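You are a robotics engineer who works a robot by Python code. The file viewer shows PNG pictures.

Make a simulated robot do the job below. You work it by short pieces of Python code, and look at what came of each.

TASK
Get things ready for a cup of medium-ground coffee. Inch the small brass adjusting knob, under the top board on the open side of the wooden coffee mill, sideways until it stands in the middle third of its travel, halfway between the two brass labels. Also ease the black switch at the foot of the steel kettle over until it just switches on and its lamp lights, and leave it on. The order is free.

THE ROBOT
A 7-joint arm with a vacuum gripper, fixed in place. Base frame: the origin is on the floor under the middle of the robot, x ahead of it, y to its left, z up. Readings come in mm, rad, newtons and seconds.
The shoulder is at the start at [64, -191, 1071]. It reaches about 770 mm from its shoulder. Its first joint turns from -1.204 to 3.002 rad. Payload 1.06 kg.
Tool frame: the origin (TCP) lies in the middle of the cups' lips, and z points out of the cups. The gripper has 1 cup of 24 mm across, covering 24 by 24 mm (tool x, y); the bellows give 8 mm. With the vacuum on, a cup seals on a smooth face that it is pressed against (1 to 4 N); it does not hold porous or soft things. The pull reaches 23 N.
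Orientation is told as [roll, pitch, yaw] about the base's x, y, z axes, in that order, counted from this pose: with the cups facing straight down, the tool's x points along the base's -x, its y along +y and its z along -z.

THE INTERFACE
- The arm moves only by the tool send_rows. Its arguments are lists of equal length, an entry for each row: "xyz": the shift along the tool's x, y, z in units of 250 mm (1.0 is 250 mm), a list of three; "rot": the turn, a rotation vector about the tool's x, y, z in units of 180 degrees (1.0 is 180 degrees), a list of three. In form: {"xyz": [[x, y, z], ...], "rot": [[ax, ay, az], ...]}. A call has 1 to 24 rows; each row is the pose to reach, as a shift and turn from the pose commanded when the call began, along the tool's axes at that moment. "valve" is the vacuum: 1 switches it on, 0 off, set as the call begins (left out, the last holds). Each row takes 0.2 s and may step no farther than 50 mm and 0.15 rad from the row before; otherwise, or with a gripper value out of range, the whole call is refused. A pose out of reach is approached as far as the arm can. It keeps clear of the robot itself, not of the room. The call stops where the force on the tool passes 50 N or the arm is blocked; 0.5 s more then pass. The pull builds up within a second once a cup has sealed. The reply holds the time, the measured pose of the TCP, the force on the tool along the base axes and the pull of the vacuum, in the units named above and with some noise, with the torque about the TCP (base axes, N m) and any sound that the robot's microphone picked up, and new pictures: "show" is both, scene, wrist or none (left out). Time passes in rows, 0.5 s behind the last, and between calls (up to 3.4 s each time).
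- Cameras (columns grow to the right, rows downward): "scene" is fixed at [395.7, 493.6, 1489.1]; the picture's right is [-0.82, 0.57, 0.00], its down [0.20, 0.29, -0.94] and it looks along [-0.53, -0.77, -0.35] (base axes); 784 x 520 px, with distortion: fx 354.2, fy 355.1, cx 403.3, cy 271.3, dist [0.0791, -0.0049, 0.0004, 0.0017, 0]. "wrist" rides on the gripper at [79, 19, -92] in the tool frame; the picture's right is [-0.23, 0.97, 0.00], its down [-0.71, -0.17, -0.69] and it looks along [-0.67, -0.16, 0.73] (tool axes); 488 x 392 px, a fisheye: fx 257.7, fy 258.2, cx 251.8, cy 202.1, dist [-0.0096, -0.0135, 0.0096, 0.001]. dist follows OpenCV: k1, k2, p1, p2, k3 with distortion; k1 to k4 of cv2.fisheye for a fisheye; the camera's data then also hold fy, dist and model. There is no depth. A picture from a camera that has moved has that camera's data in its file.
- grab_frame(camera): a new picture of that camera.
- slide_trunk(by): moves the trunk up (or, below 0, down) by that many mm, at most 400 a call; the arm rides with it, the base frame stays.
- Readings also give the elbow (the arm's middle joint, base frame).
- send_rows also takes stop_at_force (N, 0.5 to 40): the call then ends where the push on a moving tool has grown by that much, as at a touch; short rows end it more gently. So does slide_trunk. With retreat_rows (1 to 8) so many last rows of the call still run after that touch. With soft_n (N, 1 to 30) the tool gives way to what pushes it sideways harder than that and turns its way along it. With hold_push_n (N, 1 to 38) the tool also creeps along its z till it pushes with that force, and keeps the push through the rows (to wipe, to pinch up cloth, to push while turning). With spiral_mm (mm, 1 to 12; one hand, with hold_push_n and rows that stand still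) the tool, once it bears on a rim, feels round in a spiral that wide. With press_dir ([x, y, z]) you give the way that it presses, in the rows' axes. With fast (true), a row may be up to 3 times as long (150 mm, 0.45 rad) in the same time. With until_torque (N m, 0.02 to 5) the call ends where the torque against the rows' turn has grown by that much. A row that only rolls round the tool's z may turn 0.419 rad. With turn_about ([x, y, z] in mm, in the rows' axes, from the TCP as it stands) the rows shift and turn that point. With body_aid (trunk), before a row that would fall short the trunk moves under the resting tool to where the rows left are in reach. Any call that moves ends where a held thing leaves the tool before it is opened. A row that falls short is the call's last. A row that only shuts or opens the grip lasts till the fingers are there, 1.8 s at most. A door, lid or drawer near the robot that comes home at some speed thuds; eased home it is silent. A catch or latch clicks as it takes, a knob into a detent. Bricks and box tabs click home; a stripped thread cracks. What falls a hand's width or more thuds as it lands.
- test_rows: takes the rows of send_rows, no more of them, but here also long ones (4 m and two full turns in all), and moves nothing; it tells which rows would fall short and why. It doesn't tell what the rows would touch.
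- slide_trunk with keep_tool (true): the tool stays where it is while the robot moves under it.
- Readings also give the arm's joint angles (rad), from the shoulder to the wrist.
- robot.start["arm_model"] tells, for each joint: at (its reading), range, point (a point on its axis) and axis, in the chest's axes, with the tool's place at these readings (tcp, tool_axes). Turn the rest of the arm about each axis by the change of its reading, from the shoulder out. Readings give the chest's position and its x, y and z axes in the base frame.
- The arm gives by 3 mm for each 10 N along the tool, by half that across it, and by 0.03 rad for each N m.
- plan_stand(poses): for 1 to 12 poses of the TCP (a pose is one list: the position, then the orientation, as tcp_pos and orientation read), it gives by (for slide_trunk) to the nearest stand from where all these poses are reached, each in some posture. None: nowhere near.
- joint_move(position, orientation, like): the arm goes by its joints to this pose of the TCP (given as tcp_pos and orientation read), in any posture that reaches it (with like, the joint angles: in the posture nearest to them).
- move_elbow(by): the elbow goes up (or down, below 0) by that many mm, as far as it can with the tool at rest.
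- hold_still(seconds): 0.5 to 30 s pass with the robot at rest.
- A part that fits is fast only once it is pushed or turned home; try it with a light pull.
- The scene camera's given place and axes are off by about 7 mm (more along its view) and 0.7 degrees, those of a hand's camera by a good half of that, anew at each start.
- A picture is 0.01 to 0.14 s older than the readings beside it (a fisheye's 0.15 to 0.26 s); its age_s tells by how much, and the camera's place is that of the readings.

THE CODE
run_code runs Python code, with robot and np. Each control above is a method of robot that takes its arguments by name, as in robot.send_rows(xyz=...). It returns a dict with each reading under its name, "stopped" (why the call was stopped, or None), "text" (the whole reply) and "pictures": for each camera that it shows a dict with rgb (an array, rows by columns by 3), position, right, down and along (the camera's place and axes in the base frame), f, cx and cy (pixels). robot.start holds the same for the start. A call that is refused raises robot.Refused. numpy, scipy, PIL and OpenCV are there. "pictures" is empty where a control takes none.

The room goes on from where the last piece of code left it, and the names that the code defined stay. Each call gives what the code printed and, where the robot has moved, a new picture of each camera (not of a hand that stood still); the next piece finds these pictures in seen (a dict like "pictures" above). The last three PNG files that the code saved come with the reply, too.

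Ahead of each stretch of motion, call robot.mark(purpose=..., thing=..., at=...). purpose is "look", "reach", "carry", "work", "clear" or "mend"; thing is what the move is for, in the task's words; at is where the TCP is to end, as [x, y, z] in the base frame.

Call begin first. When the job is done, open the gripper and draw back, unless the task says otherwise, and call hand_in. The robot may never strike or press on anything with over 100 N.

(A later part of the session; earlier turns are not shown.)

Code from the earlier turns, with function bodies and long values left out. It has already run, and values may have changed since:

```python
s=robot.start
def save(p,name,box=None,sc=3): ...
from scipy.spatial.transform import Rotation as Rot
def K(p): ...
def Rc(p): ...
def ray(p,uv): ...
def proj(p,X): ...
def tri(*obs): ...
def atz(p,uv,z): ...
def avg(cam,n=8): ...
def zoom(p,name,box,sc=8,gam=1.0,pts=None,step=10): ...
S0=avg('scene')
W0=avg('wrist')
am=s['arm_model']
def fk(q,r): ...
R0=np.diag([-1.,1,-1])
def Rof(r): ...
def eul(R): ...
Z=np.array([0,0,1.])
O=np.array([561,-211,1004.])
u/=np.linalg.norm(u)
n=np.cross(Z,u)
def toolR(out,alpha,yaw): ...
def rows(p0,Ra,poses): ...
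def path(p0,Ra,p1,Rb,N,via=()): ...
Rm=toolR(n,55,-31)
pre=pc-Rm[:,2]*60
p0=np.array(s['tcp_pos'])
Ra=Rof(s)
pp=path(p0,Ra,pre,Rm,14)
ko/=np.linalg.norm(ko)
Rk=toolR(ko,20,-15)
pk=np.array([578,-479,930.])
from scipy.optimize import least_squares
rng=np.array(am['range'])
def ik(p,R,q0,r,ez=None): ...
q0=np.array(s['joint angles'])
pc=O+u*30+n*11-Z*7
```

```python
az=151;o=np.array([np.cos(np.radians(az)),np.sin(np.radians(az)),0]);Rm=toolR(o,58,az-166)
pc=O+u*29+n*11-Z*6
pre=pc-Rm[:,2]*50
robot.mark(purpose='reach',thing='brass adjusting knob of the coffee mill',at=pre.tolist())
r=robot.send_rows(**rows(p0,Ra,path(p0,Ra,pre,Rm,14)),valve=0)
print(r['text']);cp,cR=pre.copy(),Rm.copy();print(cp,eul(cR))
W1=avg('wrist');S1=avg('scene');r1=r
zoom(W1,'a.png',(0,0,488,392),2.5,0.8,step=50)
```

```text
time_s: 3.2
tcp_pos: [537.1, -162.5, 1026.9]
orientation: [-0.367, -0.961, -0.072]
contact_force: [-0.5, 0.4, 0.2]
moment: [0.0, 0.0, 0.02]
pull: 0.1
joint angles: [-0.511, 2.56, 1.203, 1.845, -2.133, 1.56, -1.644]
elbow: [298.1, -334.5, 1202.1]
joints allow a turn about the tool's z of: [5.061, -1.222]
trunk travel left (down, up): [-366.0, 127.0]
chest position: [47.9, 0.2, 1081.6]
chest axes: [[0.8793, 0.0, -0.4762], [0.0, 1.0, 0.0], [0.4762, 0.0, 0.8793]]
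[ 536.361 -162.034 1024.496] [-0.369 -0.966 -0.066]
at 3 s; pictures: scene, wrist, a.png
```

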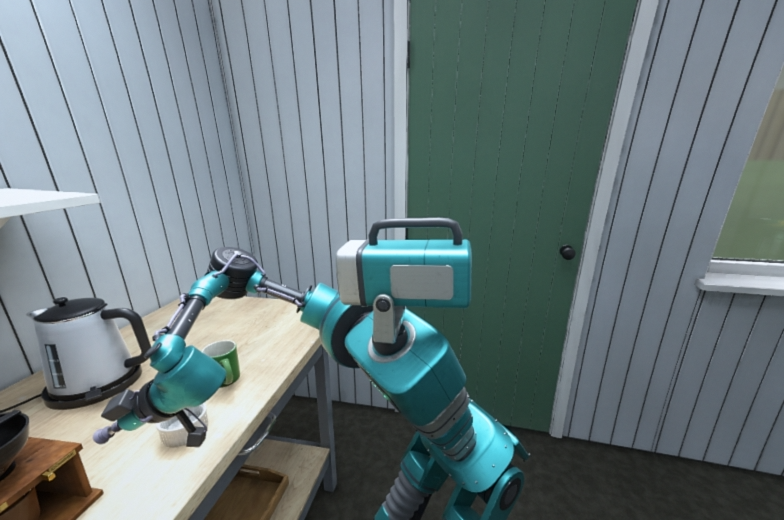

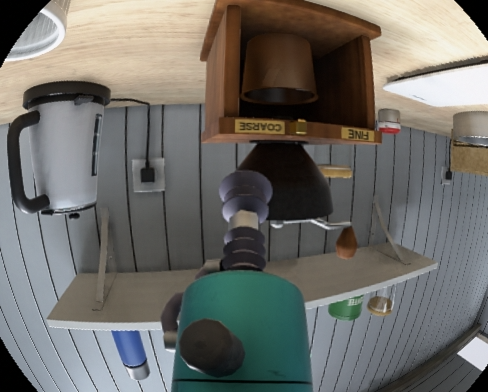

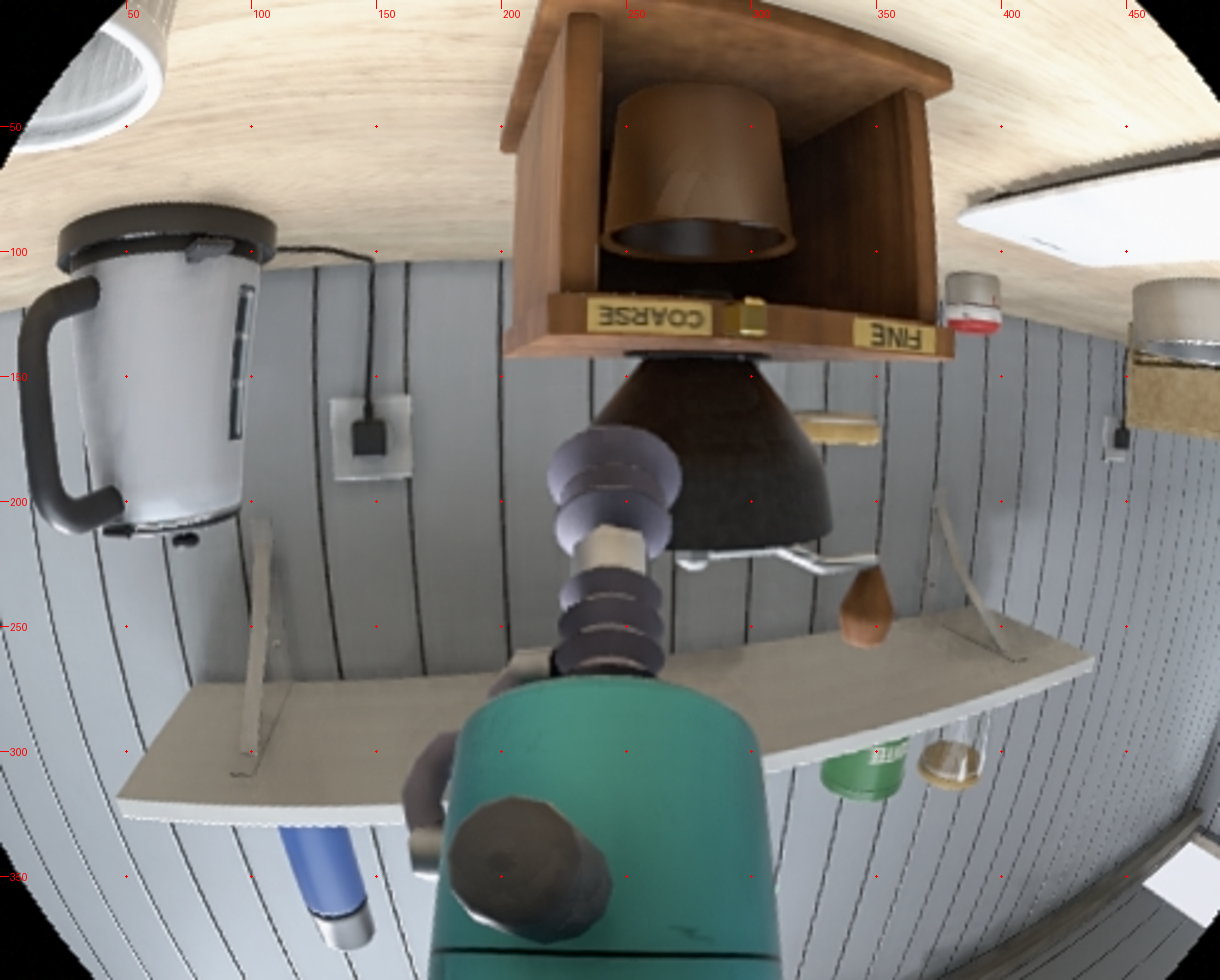

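```python
zoom(W1,'a.png',(195,100,315,160),10,0.7)
zoom(W1,'b.png',(280,100,400,160),10,0.7)
zoom(S1,'c.png',(30,395,150,505),9,0.8)
print({k:v for k,v in W1.items() if k!='rgb'})
print(proj(S1,r['tcp_pos']),proj(W1,r['tcp_pos']))
print(robot.grab_frame(camera='wrist').keys())
```

```text
{'position': array([ 430.9, -104.4, 1007.1]), 'right': array([ 0.486,  0.874, -0.007]), 'down': array([-0.162,  0.098,  0.982]), 'along': array([ 0.859, -0.476,  0.189]), 'f': 257.7, 'cx': 251.8, 'cy': 202.1, 'fy': 258.2, 'dist': array([-0.01 , -0.013,  0.01 ,  0.001]), 'model': 'fisheye', 'age_s': 0.191}
[[ 94.505 444.621]] [[253.2   194.766]]
dict_keys(['stopped', 'text', 'taken', 'pictures'])
at 3 s; pictures: a.png, b.png, c.png
```

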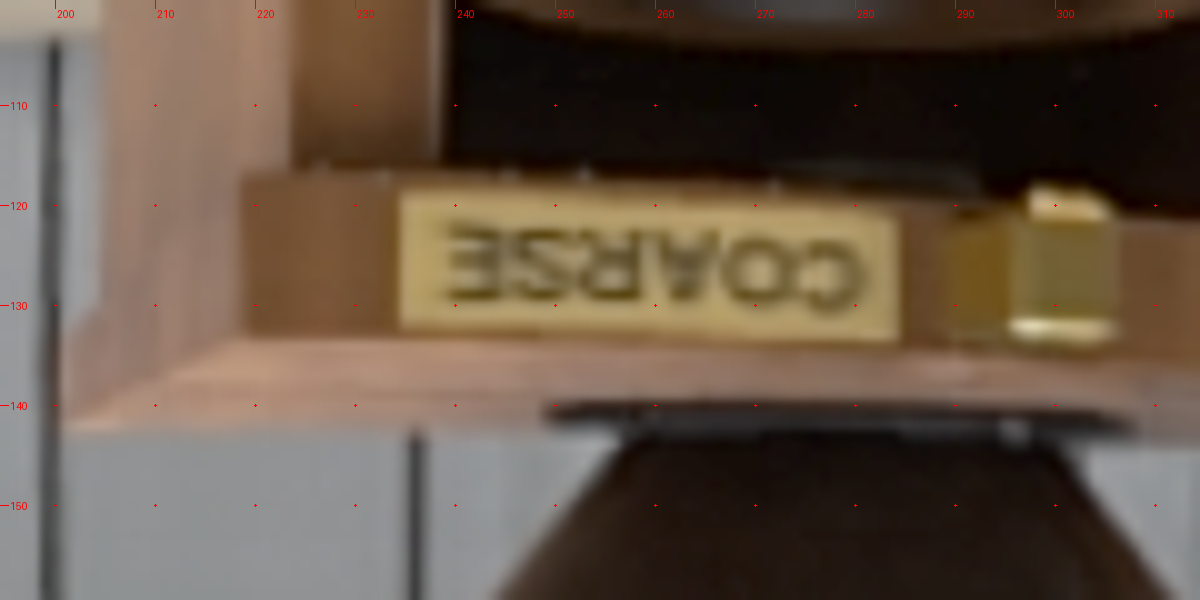

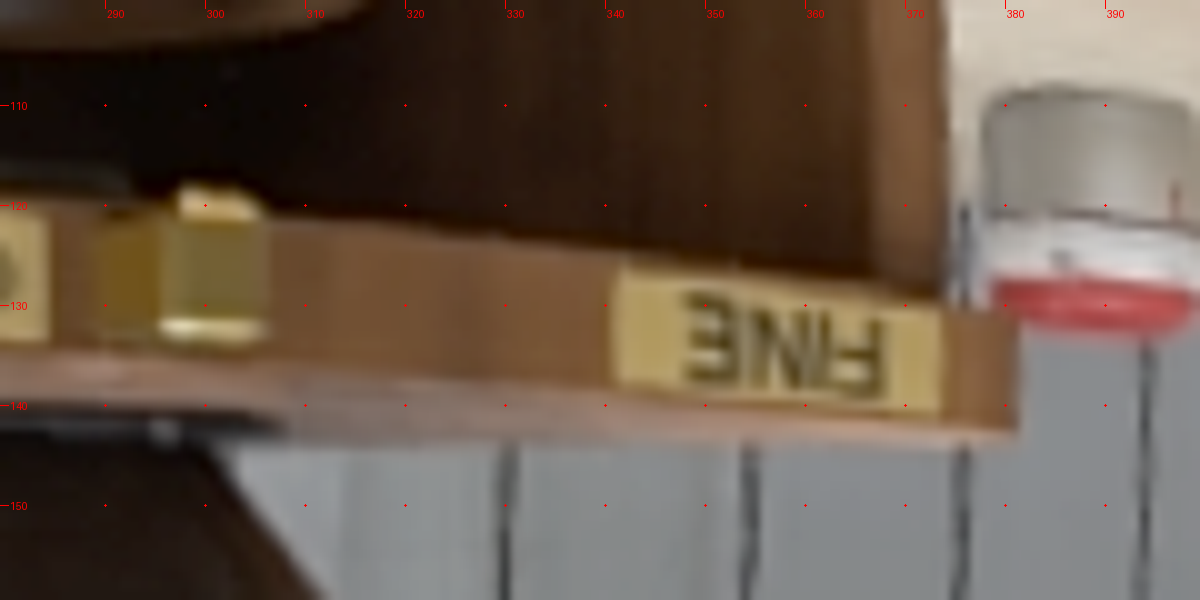

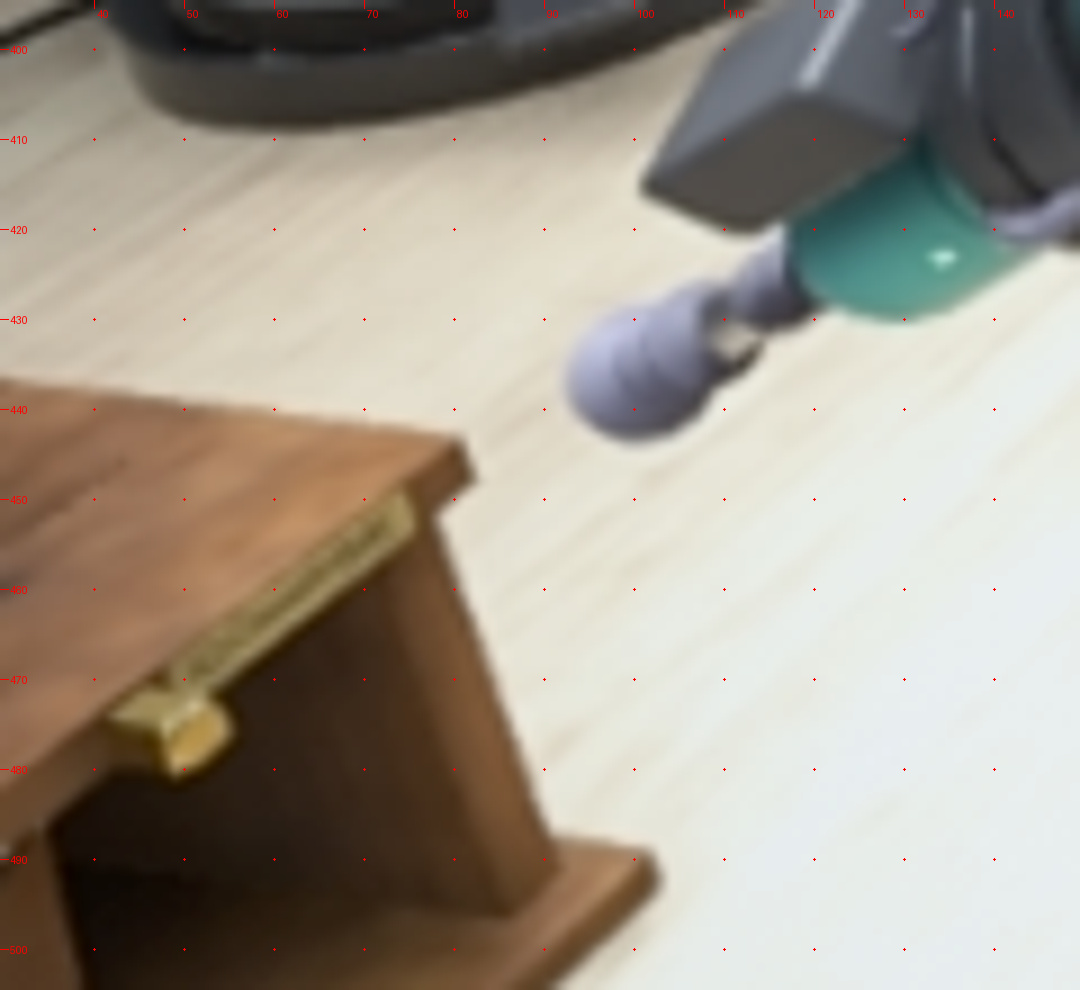

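```python
zoom(W0,'a.png',(205,160,290,280),9,0.9)
zoom(W1,'b.png',(0,70,130,230),7,0.6)
zoom(W1,'c.png',(190,0,400,270),4,0.8)
```

```text
at 3 s; pictures: a.png, b.png, c.png
```

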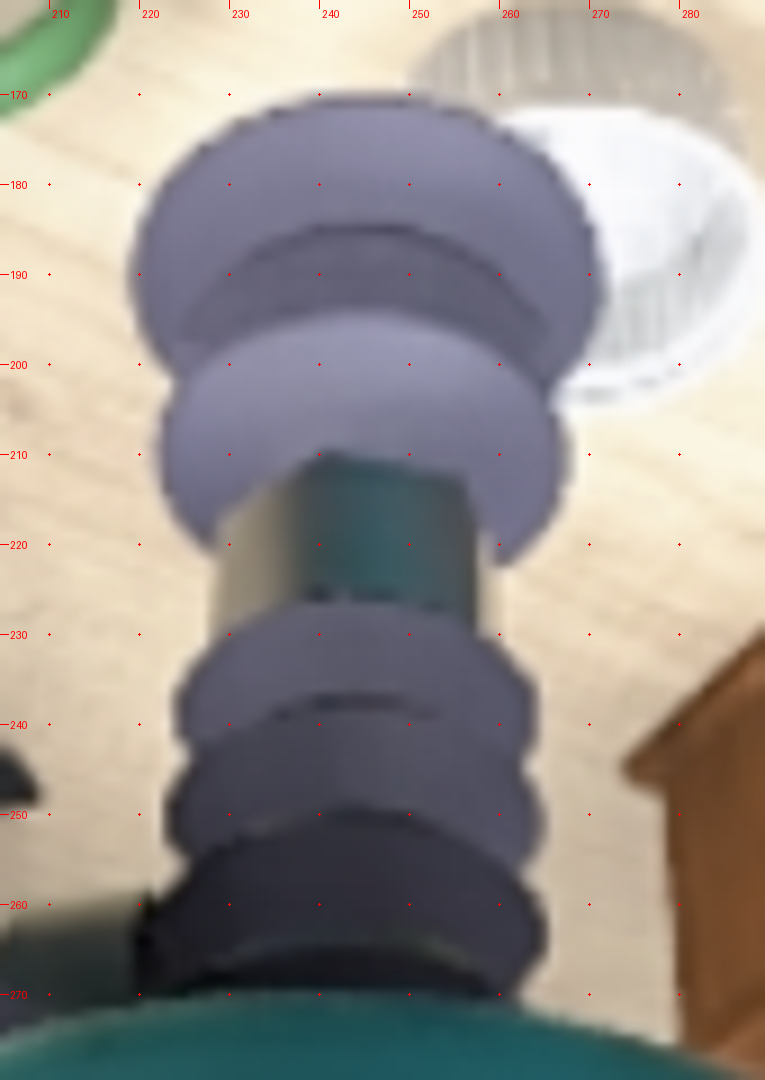

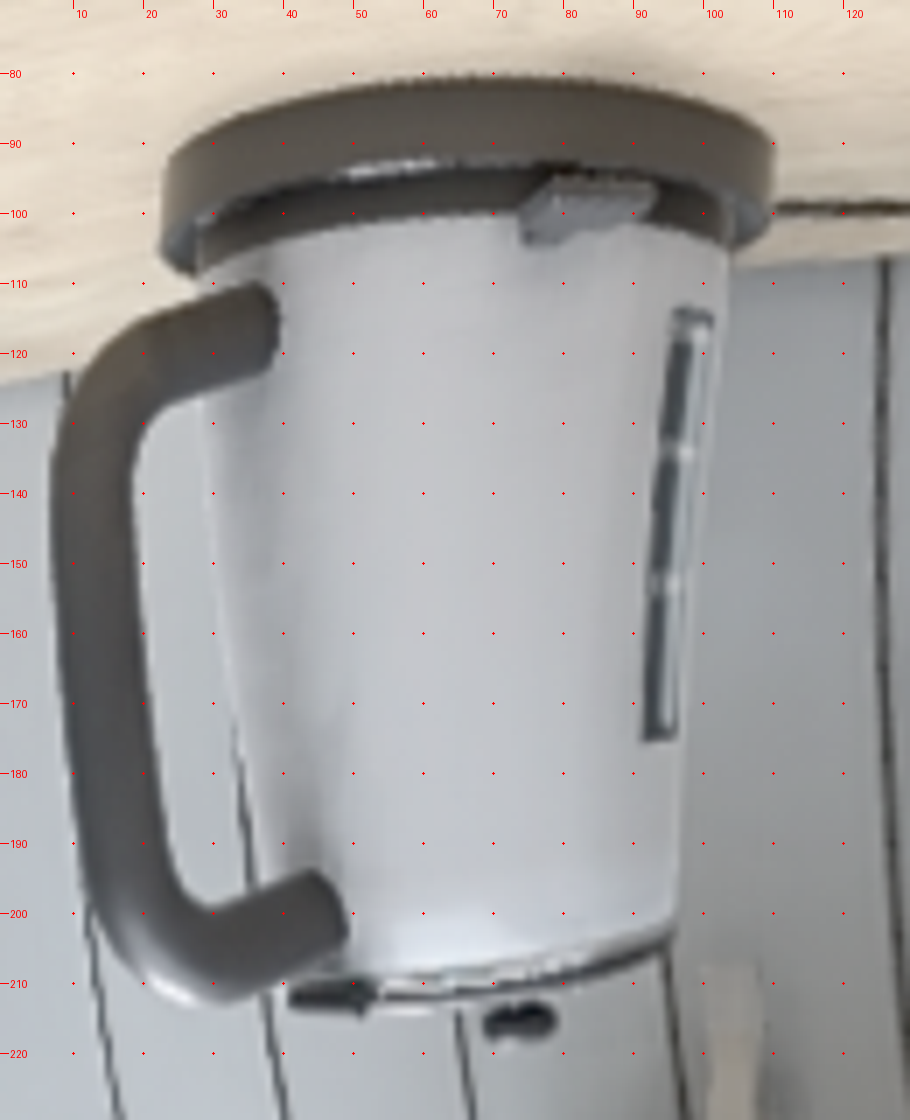

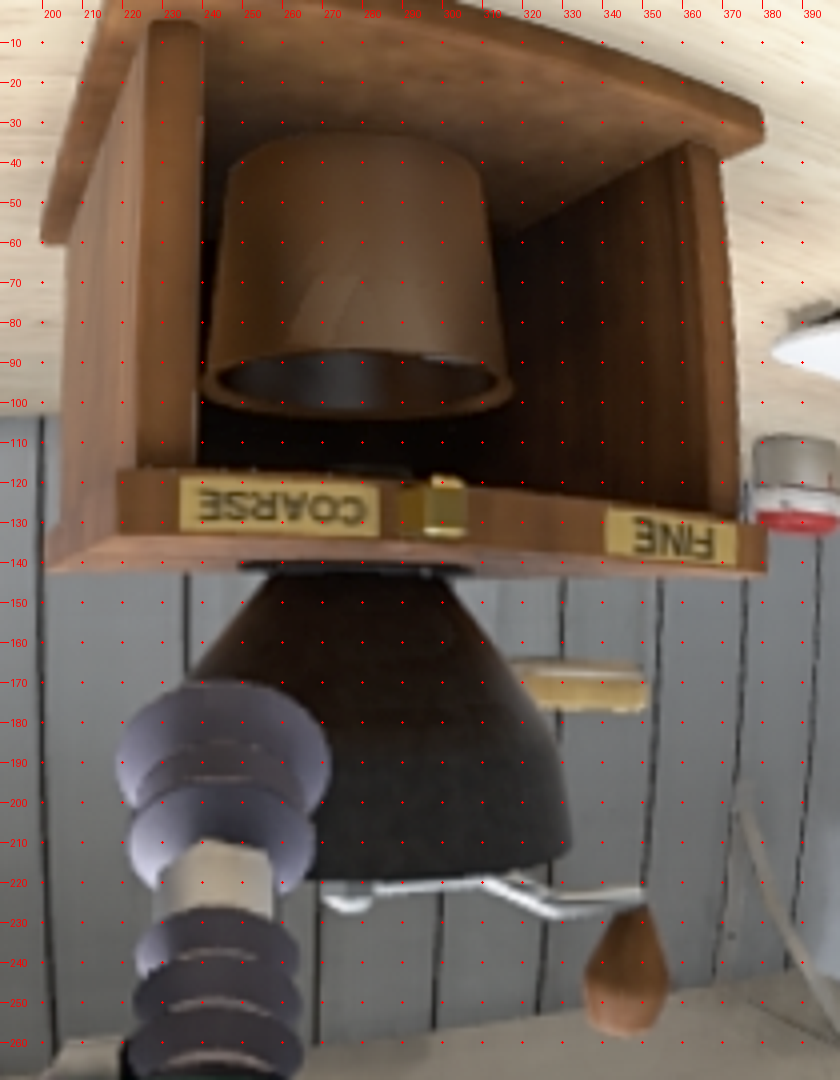

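```python
zoom(S0,'a.png',(60,175,120,220),12,1.5)
zoom(W1,'b.png',(30,300,90,345),12,0.9)
zoom(W0,'c.png',(300,285,370,345),12,0.8)
```

```text
at 3 s; pictures: a.png, b.png, c.png
```

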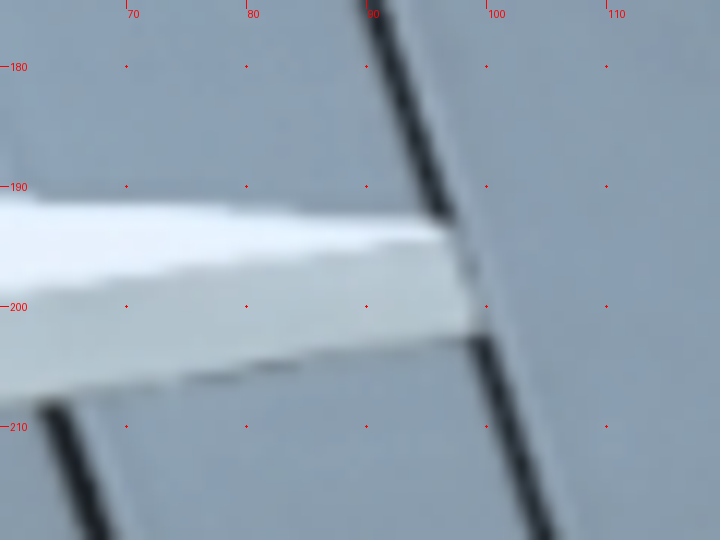

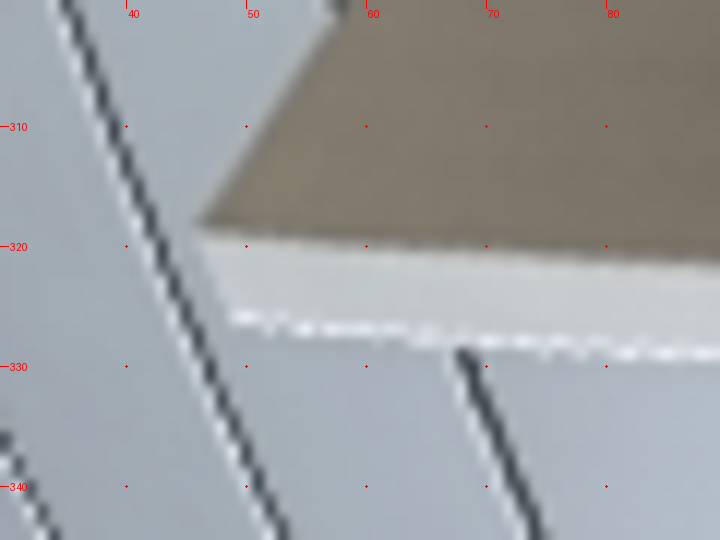

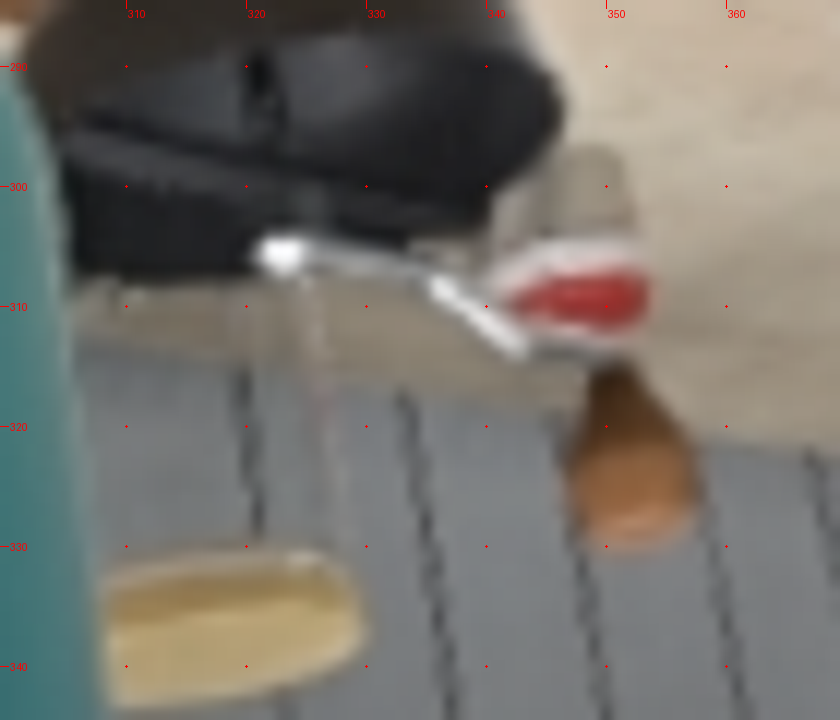

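```python
Ts=Rof(s); mp=Ts.T@(W0['position']-np.array(s['tcp_pos'])); mR=Ts.T@Rc(W0).T
print(mp,mR.T)
def toolpose(p):
    R=Rot.from_matrix(Rc(p).T@np.linalg.inv(mR)).as_matrix(); return p['position']-R@mp,R
print(toolpose(W1),cp)
def corr(p,x):
    q=dict(p);R=Rc(p).T;q['position']=p['position']+R@x[:3];R=R@Rot.from_rotvec(np.radians(x[3:6])).as_matrix()
    q['right'],q['down'],q['along']=R.T;return q
views={'S':S0,'W0':W0,'W1':W1}
free={'lid':{'S':(60.3,300),'W0':(154,322),'W1':(73.7,215.7)},
'shelfT':{'S':(97,193.5),'W1':(48.7,326)},'shelfB':{'S':(99.5,202.3),'W1':(45.7,318.3)},
'nut':{'W0':(324,306),'W1':(276,224)},'crank':{'W0':(352.2,324.5),'W1':(346,245.5)},
'basefar':{'W0':(350.3,232.5),'W1':(380.7,34.5)},'baseback':{'W0':(273.5,245.3),'W1':(199.7,60)},
'basenear':{'S':(101.7,489),'W0':(310.3,213.3)},'mug':{'S':(219,348),'W0':(176.5,181.5)},'tc':{'S':(191,292),'W0':(18,210)},
'gaugeT':{'S':(55,344),'W1':(91.3,175.5)},'gaugeB':{'S':(65.5,387.5),'W1':(95.7,113.3)},
'swA':{'S':(101.3,394.5),'W0':(206,243.3),'W1':(79,96.5)},'swB':{'S':(85.7,399),'W0':(209,248.3),'W1':(93,97)},
'lamp':{'S':(92.5,387.5),'W0':(193.5,248),'W1':(77,102.5)},
'knob':{'S':(51.5,476.5),'W0':(337.5,251.3),'W1':(301.5,126)}}
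def millpts(m):
    Om=m[:3];uu=np.array([np.cos(m[3]),np.sin(m[3]),0]);nn=np.cross(Z,uu);w,h,a,b,c,d=m[4:10]
    f=lambda s_,t,z:Om+uu*s_+nn*t+Z*z
    return {'c0':f(0,0,0),'c0b':f(0,0,-h),'c1':f(w,0,0),'c1b':f(w,0,-h),'cb':f(0,-m[10],0),'l1o':f(a,.3,-h/2),'l1i':f(b,.3,-h/2),'l2i':f(c,.3,-h/2),'l2o':f(d,.3,-h/2)}
mobs={'c0':{'S':(80.7,443),'W0':(317.3,251.2),'W1':(218.7,133.3)},'c0b':{'S':(82.5,448),'W1':(218.7,116.7)},'c1':{'W0':(357.5,266.3),'W1':(381.2,142.2)},'c1b':{'W0':(356.5,263.3),'W1':(381.2,130.7)},
'cb':{'W1':(200.5,142.3)},'l1o':{'S':(74.9,451),'W0':(320,250.3),'W1':(234.5,125.3)},'l1i':{'W0':(331.8,254),'W1':(284.4,127.3)},'l2i':{'S':(6.5,504),'W0':(345.5,260),'W1':(341,131.7)},'l2o':{'W0':(355,264),'W1':(373.7,135.5)}}
rim=[(218.8,190),(221,181),(230,172.7),(245,169.7),(260,173),(269.5,182),(272,191),(269,200),(222,200)]
tcpobs=[(toolpose(W0)[0],(291,266.8)),(toolpose(W1)[0],(100.3,436))]
names=list(free)
def res(x,pr=False):
    xs,xw,m=x[:6],x[6:12],x[12:23];rr=x[23];X=x[24:].reshape(-1,3)
    V={k:corr(p,xs if k[0]=='S' else xw) for k,p in views.items()}
    e=[*(xs/[6,6,9,.6,.6,.6]),*(xw/[3,3,4,.35,.35,.35]),(rr-12)/.3]
    for nm,Xi in zip(names,X):
        for k,uv in free[nm].items():
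            d=proj(V[k],Xi)[0]-uv;e+=list(d/.8)
            if pr: print(nm,k,d,Xi)
    for nm,Xi in millpts(m).items():
        for k,uv in mobs[nm].items():
            d=proj(V[k],Xi)[0]-uv;e+=list(d/.5)
            if pr: print(nm,k,d,Xi)
    for P_,uv in tcpobs:
        d=proj(V['S'],P_)[0]-uv;e+=list(d/.6)
        if pr: print('tcp',d)
    t0=toolpose(W0)[0]
    for uv in rim: e.append((np.linalg.norm(atz(V['W0'],uv,t0[2]+.3)-t0)-rr)/.3)
    if pr: print(np.array(e[-9:]))
    return np.array(e)
x0=np.r_[np.zeros(12),O,np.arctan2(u[1],u[0]),135,10,10,46,94,126,135,12,np.concatenate([tri(*[(views[k],uv) for k,uv in free[nm].items()])[0] for nm in names])]
sol=least_squares(res,x0,loss='soft_l1',x_scale='jac');x=sol.x;res(x,True);print(x[:6],x[6:12],x[12:24],sol.cost)
```

```text
[ 78.371  17.85  -93.461] [[-0.237  0.971 -0.   ]
 [-0.707 -0.172 -0.686]
 [-0.667 -0.163  0.728]]
(array([ 538.171, -162.48 , 1024.855]), array([[-0.573,  0.36 ,  0.736],
       [ 0.041,  0.91 , -0.414],
       [-0.818, -0.207, -0.536]])) [ 536.361 -162.034 1024.496]
lid S [ 0.032 -0.214] [ 619.714 -603.01  1113.453]
lid W0 [0.204 0.154] [ 619.714 -603.01  1113.453]
lid W1 [-0.106 -0.232] [ 619.714 -603.01  1113.453]
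shelfT S [-0.011  0.004] [ 505.741 -644.708 1346.569]
shelfT W1 [-0.015  0.007] [ 505.741 -644.708 1346.569]
shelfB S [ 0.061 -0.024] [ 506.256 -645.036 1325.857]
shelfB W1 [ 0.082 -0.037] [ 506.256 -645.036 1325.857]
nut W0 [-0.523 -0.242] [ 675.041 -204.726 1080.653]
nut W1 [0.181 0.134] [ 675.041 -204.726 1080.653]
crank W0 [-0.348 -0.074] [ 746.221 -137.118 1117.926]
crank W1 [0.145 0.083] [ 746.221 -137.118 1117.926]
basefar W0 [0.044 0.029] [668.019 -96.843 889.453]
basefar W1 [-0.013 -0.012] [668.019 -96.843 889.453]
baseback W0 [0.297 1.053] [ 675.03  -310.552  885.387]
baseback W1 [-0.192 -0.3  ] [ 675.03  -310.552  885.387]
basenear S [0.06  0.051] [ 567.403 -201.777  886.463]
basenear W0 [-0.027  0.107] [ 567.403 -201.777  886.463]
mug S [0.245 0.207] [ 341.905 -427.45   970.524]
mug W0 [-0.053  0.215] [ 341.905 -427.45   970.524]
tc S [-0.135 -0.28 ] [  359.416 -1159.813   858.664]
tc W0 [ 0.137 -0.242] [  359.416 -1159.813   858.664]
gaugeT S [-0.019  0.027] [ 637.913 -535.178 1035.834]
gaugeT W1 [-0.032  0.015] [ 637.913 -535.178 1035.834]
gaugeB S [ 0.111 -0.288] [ 644.465 -526.363  926.969]
gaugeB W1 [ 0.259 -0.138] [ 644.465 -526.363  926.969]
swA S [-0.631  0.27 ] [ 583.985 -470.468  913.575]
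swA W0 [ 0.167 -0.22 ] [ 583.985 -470.468  913.575]
swA W1 [-0.738  0.12 ] [ 583.985 -470.468  913.575]
swB S [-0.198  0.477] [ 609.617 -472.304  912.193]
swB W0 [0.1   0.275] [ 609.617 -472.304  912.193]
swB W1 [-0.605  0.041] [ 609.617 -472.304  912.193]
lamp S [0.477 0.162] [ 600.723 -514.251  912.407]
lamp W0 [-0.19   0.573] [ 600.723 -514.251  912.407]
lamp W1 [ 0.278 -0.062] [ 600.723 -514.251  912.407]
knob S [ 0.069 -0.033] [ 600.935 -155.609  987.723]
knob W0 [0.361 0.696] [ 600.935 -155.609  987.723]
knob W1 [-0.052 -0.154] [ 600.935 -155.609  987.723]
c0 S [0.01  0.278] [ 573.191 -203.752  993.358]
c0 W0 [-0.146 -0.31 ] [ 573.191 -203.752  993.358]
c0 W1 [-0.123 -0.317] [ 573.191 -203.752  993.358]
c0b S [0.064 0.356] [ 573.191 -203.752  982.275]
c0b W1 [ 0.011 -0.009] [ 573.191 -203.752  982.275]
c1 W0 [0.256 0.006] [ 674.675 -102.514  993.358]
c1 W1 [-0.137  0.919] [ 674.675 -102.514  993.358]
c1b W0 [ 0.218 -0.65 ] [ 674.675 -102.514  982.275]
c1b W1 [-0.041  0.207] [ 674.675 -102.514  982.275]
cb W1 [0.032 0.061] [ 674.056 -304.861  993.358]
l1o S [-0.142  0.236] [ 580.513 -196.024  987.817]
l1o W0 [ 0.309 -0.177] [ 580.513 -196.024  987.817]
l1o W1 [-0.19  -0.286] [ 580.513 -196.024  987.817]
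l1i W0 [-0.167  0.532] [ 606.384 -170.216  987.817]
l1i W1 [ 0.014 -0.169] [ 606.384 -170.216  987.817]
l2i S [-0.266 -0.374] [ 641.581 -135.104  987.817]
l2i W0 [ 0.114 -0.07 ] [ 641.581 -135.104  987.817]
l2i W1 [-0.05   0.222] [ 641.581 -135.104  987.817]
l2o W0 [-0.053 -0.496] [ 667.504 -109.244  987.817]
l2o W1 [0.013 0.425] [ 667.504 -109.244  987.817]
tcp [-0.087 -0.333]
tcp [ 1.385 -1.428]
[-0.271  0.265  0.67  -0.203  0.104 -0.421 -0.025  0.506  0.472]
[  7.636  -3.981 -15.054  -0.55   -0.412  -0.687] [ 4.003 -0.158  0.616  0.073  0.14   0.101] [ 573.191 -203.752  993.358    0.784  143.346   11.083   10.641   47.184
   96.9    133.516  142.817   12.706] 18.39723253476327
at 3 s; pictures: none, as the robot has not moved
```

```python
print(Rof(r).T@(W1['position']-np.array(r['tcp_pos'])))
print([robot.grab_frame(camera='wrist')['pictures']['wrist']['position'] for i in range(3)])
mp=np.array([79,19,-92.])
tcpv={'W0':(291,266.8),'W1':(100.3,436)}
zrel=[('basefar','basenear',0,.3),('baseback','basenear',0,.3),('tc','basenear',-10,2),('swA','swB',0,.3)]
def fit(pr=False):
    global V,m,XX,xs,xw
    names=list(free);wv=[k for k in views if k[0]=='W'];nw=len(wv)
    def res(x,pr=False):
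        global V,m,XX,xs,xw
        xs,xw,m=x[:6],x[6:12],x[12:23];rr=x[23];D=x[24:24+6*nw].reshape(-1,6);X=x[24+6*nw:].reshape(-1,3)
        B={k:corr(views[k],d) for k,d in zip(wv,D)}
        V={k:corr(B[k],xw) for k in wv};V['S']=corr(S0,xs);XX=dict(zip(names,X))
        e=[*(xs/[6,6,9,.6,.6,.6]),*(xw/[3,3,4,.35,.35,.35]),(rr-12)/.4,*(D/[.5,.5,.5,.12,.12,.12]).ravel(),(m[4]-m[10])/.5]
        for a,b,d,sg in zrel: e.append((XX[a][2]-XX[b][2]-d)/sg)
        for nm,Xi in XX.items():
            for k,uv in free[nm].items():
                d=proj(V[k],Xi)[0]-uv;e+=list(d/.8)
                if pr and np.abs(d).max()>.8: print(nm,k,d)
        for nm,Xi in millpts(m).items():
            for k,uv in mobs[nm].items():
                d=proj(V[k],Xi)[0]-uv;e+=list(d/.5)
                if pr and np.abs(d).max()>.7: print(nm,k,d)
        for k,uv in tcpv.items():
            d=proj(V['S'],toolpose(B[k])[0])[0]-uv;e+=list(d/.5)
            if pr: print('tcp',k,d,toolpose(B[k])[0],toolpose(views[k])[0])
        t0=toolpose(B['W0'])[0]
        for uv in rim: e.append((np.linalg.norm(atz(V['W0'],uv,t0[2]+.3)-t0)-rr)/.3)
        return np.array(e)
    x0=np.r_[x[:24],np.zeros(6*nw),np.concatenate([tri(*[(corr(views[k],x[:6] if k=='S' else x[6:12]),uv) for k,uv in free[nm].items()])[0] for nm in names])]
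    sol=least_squares(res,x0,loss='soft_l1',f_scale=2,x_scale='jac');res(sol.x,True);print(xs,xw,m,sol.x[23],sol.cost)
fit()
def M(P):
    uu=np.array([np.cos(m[3]),np.sin(m[3]),0]);return np.array([uu,np.cross(Z,uu),Z])@(np.array(P)-m[:3])
def Mi(s_,t,z):
    uu=np.array([np.cos(m[3]),np.sin(m[3]),0]);return m[:3]+uu*s_+np.cross(Z,uu)*t+Z*z
print({k:v for k,v in XX.items()}); print(M(XX['knob']),M(toolpose(W1)[0]))
```

```text
[ 79.288  18.642 -91.717]
[array([ 430.9, -104.4, 1007.1]), array([ 430.9, -104.4, 1007.1]), array([ 430.9, -104.4, 1007.1])]
baseback W0 [0.521 0.95 ]
tc S [ 0.418 -1.038]
swA S [-0.885  0.518]
swA W1 [-0.826 -0.024]
c1 W1 [-0.108  0.875]
tcp W0 [-0.287 -0.271] [ 186.005 -260.007 1219.181] [ 186.13 -260.35 1219.56]
tcp W1 [ 0.703 -1.215] [ 537.001 -163.266 1026.756] [ 537.042 -162.947 1026.39 ]
[  4.225  -3.089 -12.25   -0.386  -0.277  -0.711] [3.128 1.468 0.184 0.056 0.093 0.007] [ 570.775 -203.858  995.462    0.783  142.121   10.948   10.556   46.816
   96.143  132.387  142.128] 12.695160993712262 23.3443155998789
{'lid': array([ 616.453, -600.312, 1115.45 ]), 'shelfT': array([ 503.556, -642.849, 1347.36 ]), 'shelfB': array([ 504.03 , -643.201, 1326.748]), 'nut': array([ 671.867, -204.949, 1082.224]), 'crank': array([ 742.293, -137.891, 1119.136]), 'basefar': array([671.118, -97.773, 889.089]), 'baseback': array([ 670.737, -309.407,  889.058]), 'basenear': array([ 564.814, -202.5  ,  889.068]), 'mug': array([ 340.7  , -426.753,  973.867]), 'tc': array([  354.461, -1123.773,   878.167]), 'gaugeT': array([ 634.601, -533.641, 1038.01 ]), 'gaugeB': array([ 640.748, -524.283,  930.01 ]), 'swA': array([ 581.343, -469.696,  916.033]), 'swB': array([ 606.1  , -469.954,  916.002]), 'lamp': array([ 597.539, -512.446,  915.551]), 'knob': array([ 598.331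, -156.121,  989.88 ])}
[53.202 14.407 -5.582] [ 4.939 52.794 30.928]
at 3 s; pictures: none, as the robot has not moved
```

```python
cp=(toolpose(W1)[0]+np.array(r['tcp_pos']))/2; cR=toolpose(W1)[1]
def go(p1,R1=None,N=8,via=(),**kw):
    global cp,cR,r
    R1=cR if R1 is None else R1
    r=robot.send_rows(**rows(cp,cR,path(cp,cR,p1,R1,N,via)),**kw)
    print(r['text'],'\nstopped',r['stopped'],'aim',p1)
    if r['stopped']: cp=np.array(r['tcp_pos']);cR=Rof(r)
    else: cp=np.array(p1);cR=R1
tg=Mi(31,13,-6)
robot.mark(purpose='reach',thing='brass adjusting knob of the coffee mill',at=tg.tolist())
go(tg,N=10,stop_at_force=3)
W2=avg('wrist');S2=avg('scene')
print(M(toolpose(W2)[0]),M(r['tcp_pos']))
pts=np.array([*millpts(m).values(),XX['knob'],toolpose(W2)[0]])
zoom(W2,'a.png',(160,150,310,240),8,0.7,proj(corr(W2,xw),pts))
zoom(W2,'b.png',(280,150,430,240),8,0.7,proj(corr(W2,xw),pts))
zoom(S2,'c.png',(0,430,110,520),10,0.8,proj(V['S'],pts))
```

```text
time_s: 6.2
tcp_pos: [582.0, -173.8, 988.6]
orientation: [-0.367, -0.961, -0.072]
contact_force: [0.4, 0.2, -0.1]
moment: [0.0, 0.0, 0.04]
pull: 0.0
joint angles: [-0.686, 2.56, 1.255, 1.698, -2.274, 1.491, -1.712]
elbow: [313.9, -334.1, 1165.5]
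joints allow a turn about the tool's z of: [4.887, -1.222]
trunk travel left (down, up): [-366.0, 127.0]
chest position: [47.8, 0.3, 1081.5]
chest axes: [[0.8794, -0.0001, -0.4761], [0.0, 1.0, -0.0001], [0.4761, 0.0001, 0.8794]] 
stopped None aim [ 583.583 -172.778  989.462]
[28.64  12.586 -7.22 ] [29.157 13.392 -6.862]
at 6 s; pictures: scene, wrist, a.png, b.png, c.png
```

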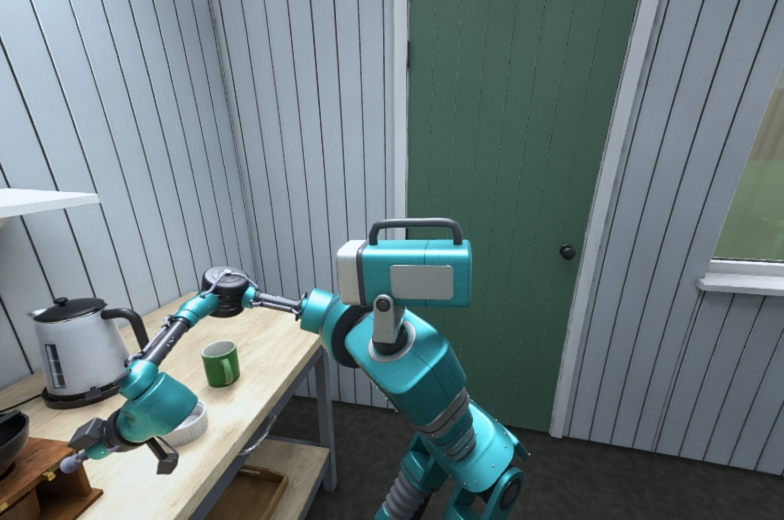

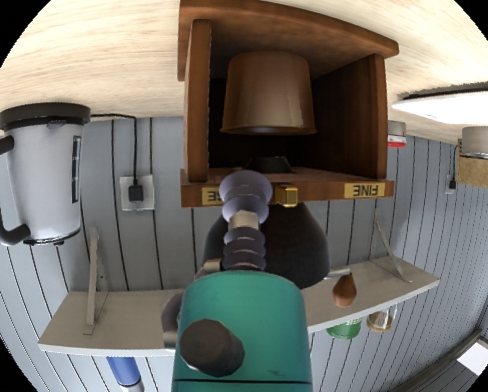

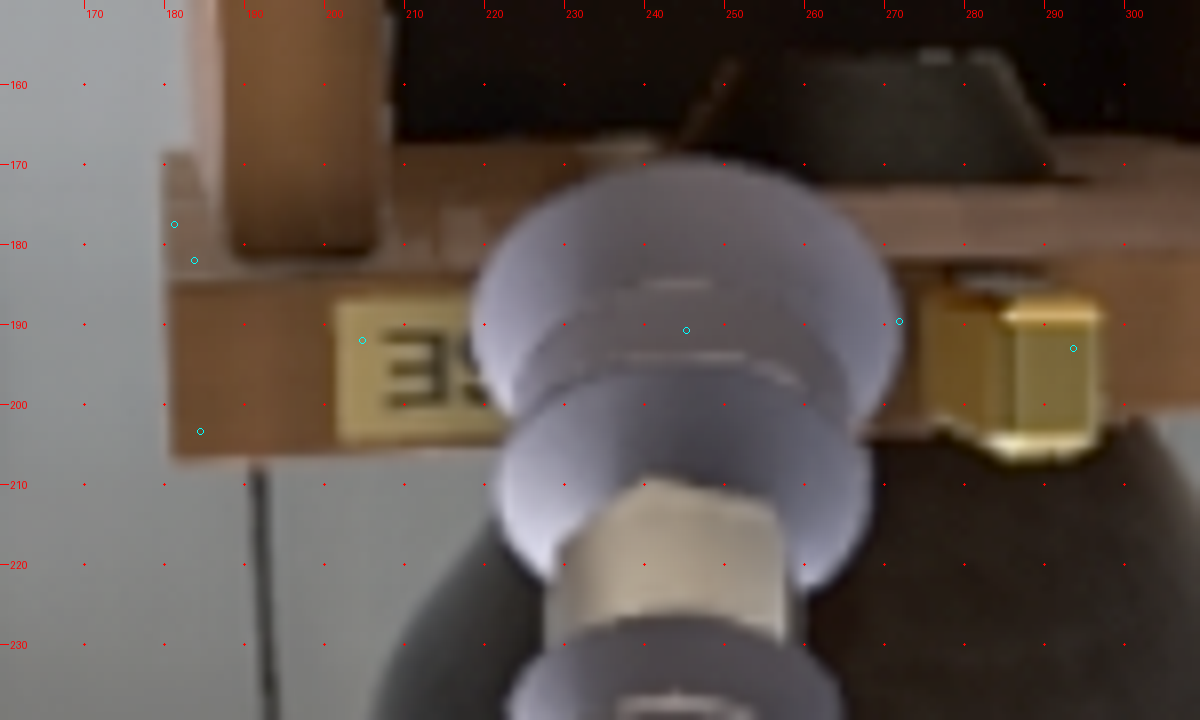

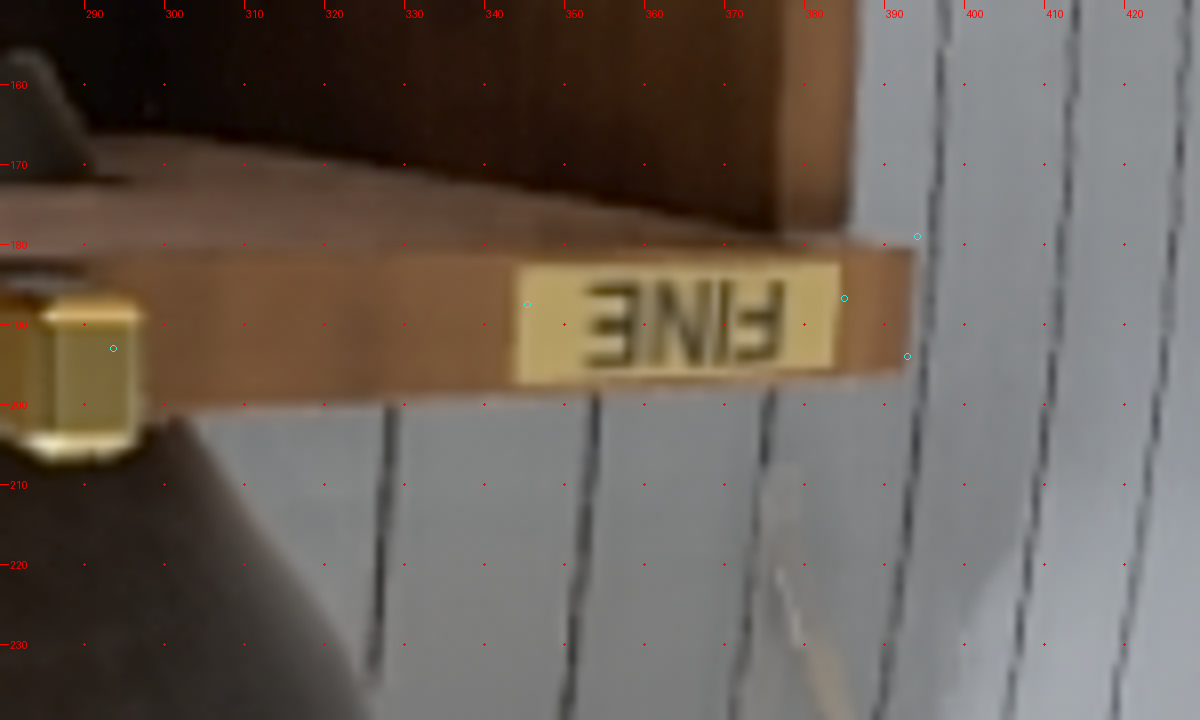

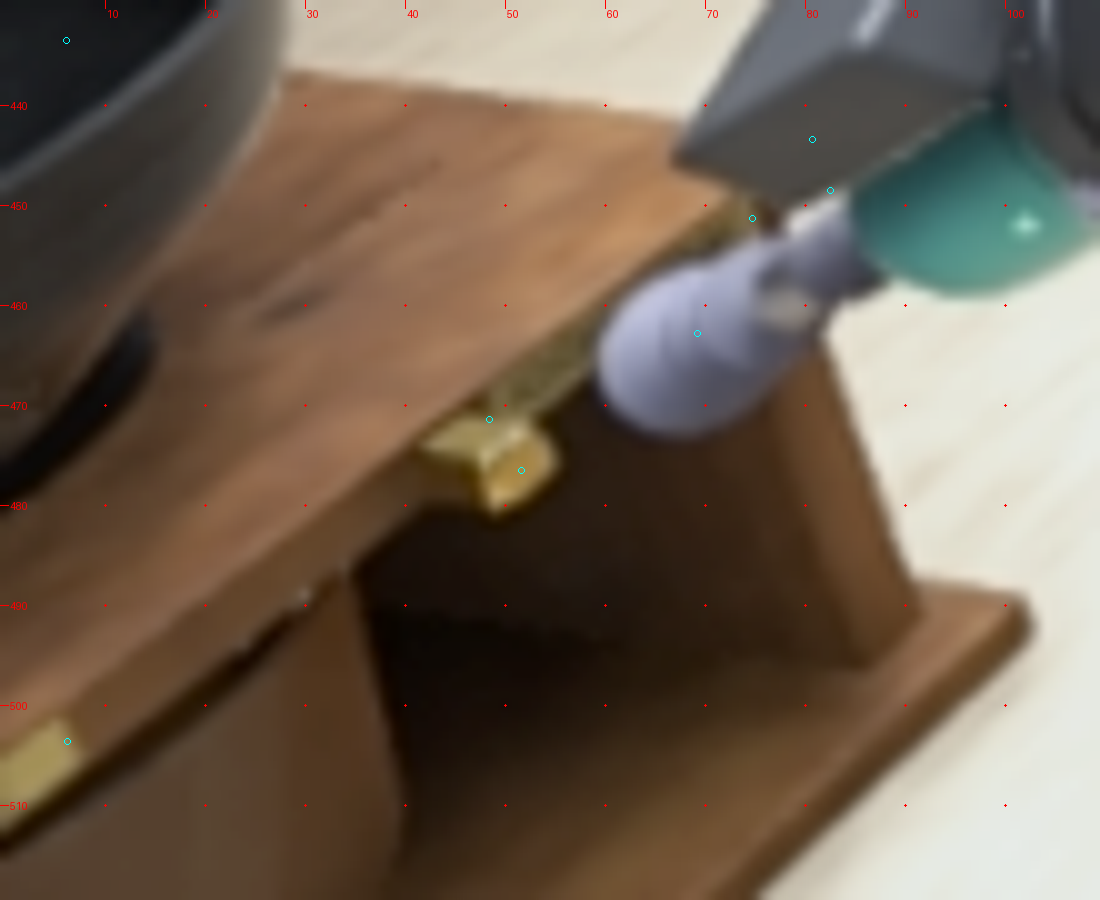

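```python
views['W2']=W2;tcpv['W2']=(68.2,464.3)
for k,uv in {'c0':(181,207.2),'c0b':(180.3,185),'c1':(392.3,195.7),'c1b':(393.5,180.7),'l1o':(201.5,195.6),'l2i':(343.9,190),'l2o':(384,189)}.items(): mobs[k]['W2']=uv
free['knob']['W2']=(291.3,196.3)
fit()
print(M(XX['knob']))
def onface(p,uv,t):
    o,d=ray(p,uv);a=M(o);b=M(o+d)-a;return a+b*(t-a[1])/b[1]
for uv in [(275,194),(285,196),(297,196)]: print('W2',onface(V['W2'],uv,0),onface(V['W2'],uv,14))
for uv in [(289,127),(296,127),(306,127)]: print('W1',onface(V['W1'],uv,0),onface(V['W1'],uv,14))
for uv in [(41.3,474),(46,471),(47.3,475),(52,472)]: print('S',M(atz(V['S'],uv,m[2]-1.5)))
# cup in the corrected camera frame
Wc=corr(W2,xw);tc=Rc(Wc)@(toolpose(W2)[0]-Wc['position'])
print('cup',M(V['W2']['position']+Rc(V['W2']).T@tc))
th=np.linspace(0,2*np.pi,73);ring=np.array([M(m[:3]+cR@[12*np.cos(a),12*np.sin(a),0]) for a in th]);print(ring[ring[:,0].argmax()],ring[ring[:,1].argmin()])
```

```text
basefar W0 [-0.473  0.815]
baseback W0 [0.488 1.036]
tc S [ 0.459 -1.016]
swA S [-0.933  0.531]
swA W1 [-0.906 -0.032]
c1 W1 [0.087 0.915]
tcp W0 [-0.229 -0.343] [ 186.12  -259.915 1219.222] [ 186.13 -260.35 1219.56]
tcp W1 [ 0.736 -0.951] [ 536.253 -163.666 1027.257] [ 537.042 -162.947 1026.39 ]
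tcp W2 [-0.126  0.11 ] [ 582.793 -174.538  987.829] [ 582.202 -174.736  988.242]
[ 3.448 -3.251 -9.229 -0.428 -0.304 -0.652] [ 3.19   1.263  1.797 -0.008  0.048  0.043] [ 569.97  -204.256  996.53     0.78   141.239   10.973   10.479   46.501
   95.503  131.405  141.232] 12.538425603522901 27.952726282924353
[52.803 14.34  -5.57 ]
W2 [49.775  0.    -4.504] [44.237 14.    -6.925]
W2 [55.71   0.    -3.175] [49.522 14.    -5.742]
W2 [63.079  0.    -2.885] [56.084 14.    -5.484]
W1 [50.186  0.    -5.861] [43.862 14.    -4.308]
W1 [55.721  0.    -6.208] [48.936 14.    -4.626]
W1 [63.889 -0.    -6.77 ] [56.425 14.    -5.142]
S [54.158 -0.095 -1.5  ]
S [49.031  0.962 -1.5  ]
S [54.306 10.438 -1.5  ]
S [49.189 11.593 -1.5  ]
cup [30.009 12.089 -8.69 ]
[11.664  2.083  1.9  ] [-3.43  -7.003  9.121]
at 6 s; pictures: none, as the robot has not moved
```

```python
dM=lambda a,b,c: Mi(a,b,c)-m[:3]
steps=[(2,-1.4,1),(4.5,-2.5,1.8),(7,-2.8,2),(9,-2.8,2),(11,-2.8,2),(13,-2.8,2),(15,-2.8,2),(16.5,-2.8,2),(18,-2.8,2)]
poses=[(cp+dM(*d),cR) for d in steps]
robot.mark(purpose='work',thing='brass adjusting knob of the coffee mill',at=(cp+dM(26,-2.8,2)).tolist())
r=robot.send_rows(**rows(cp,cR,poses),stop_at_force=5);print(r['text'],r['stopped'])
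cp=poses[-1][0] if not r['stopped'] else np.array(r['tcp_pos'])
W3=avg('wrist');S3=avg('scene')
print(M(toolpose(W2)[0]),M(toolpose(W3)[0]),M(r['tcp_pos']))
zoom(W3,'a.png',(130,150,280,240),8,0.7)
zoom(W3,'b.png',(250,150,400,240),8,0.7)
zoom(S3,'c.png',(0,430,110,520),10,0.8,proj(V['S'],[*millpts(m).values(),XX['knob'],XX['basenear'],Mi(70.8,14.3,-5.6)]))
```

```text
time_s: 8.5
tcp_pos: [598.5, -162.7, 990.7]
orientation: [-0.367, -0.964, -0.071]
contact_force: [-1.0, -0.7, 1.3]
moment: [0.0, 0.0, 0.0]
pull: 0.0
joint angles: [-0.897, 2.559, 1.532, 1.637, -2.426, 1.593, -1.862]
elbow: [329.8, -331.3, 1118.5]
joints allow a turn about the tool's z of: [5.061, -1.047]
trunk travel left (down, up): [-366.0, 127.0]
chest position: [46.3, 0.8, 1082.6]
chest axes: [[0.881, 0.0, -0.473], [0.0, 1.0, 0.0], [0.473, 0.0, 0.881]] None
[29.46  12.375 -8.288] [48.858  9.124 -6.884] [49.51   9.464 -5.83 ]
at 9 s; pictures: scene, wrist, a.png, b.png, c.png
```

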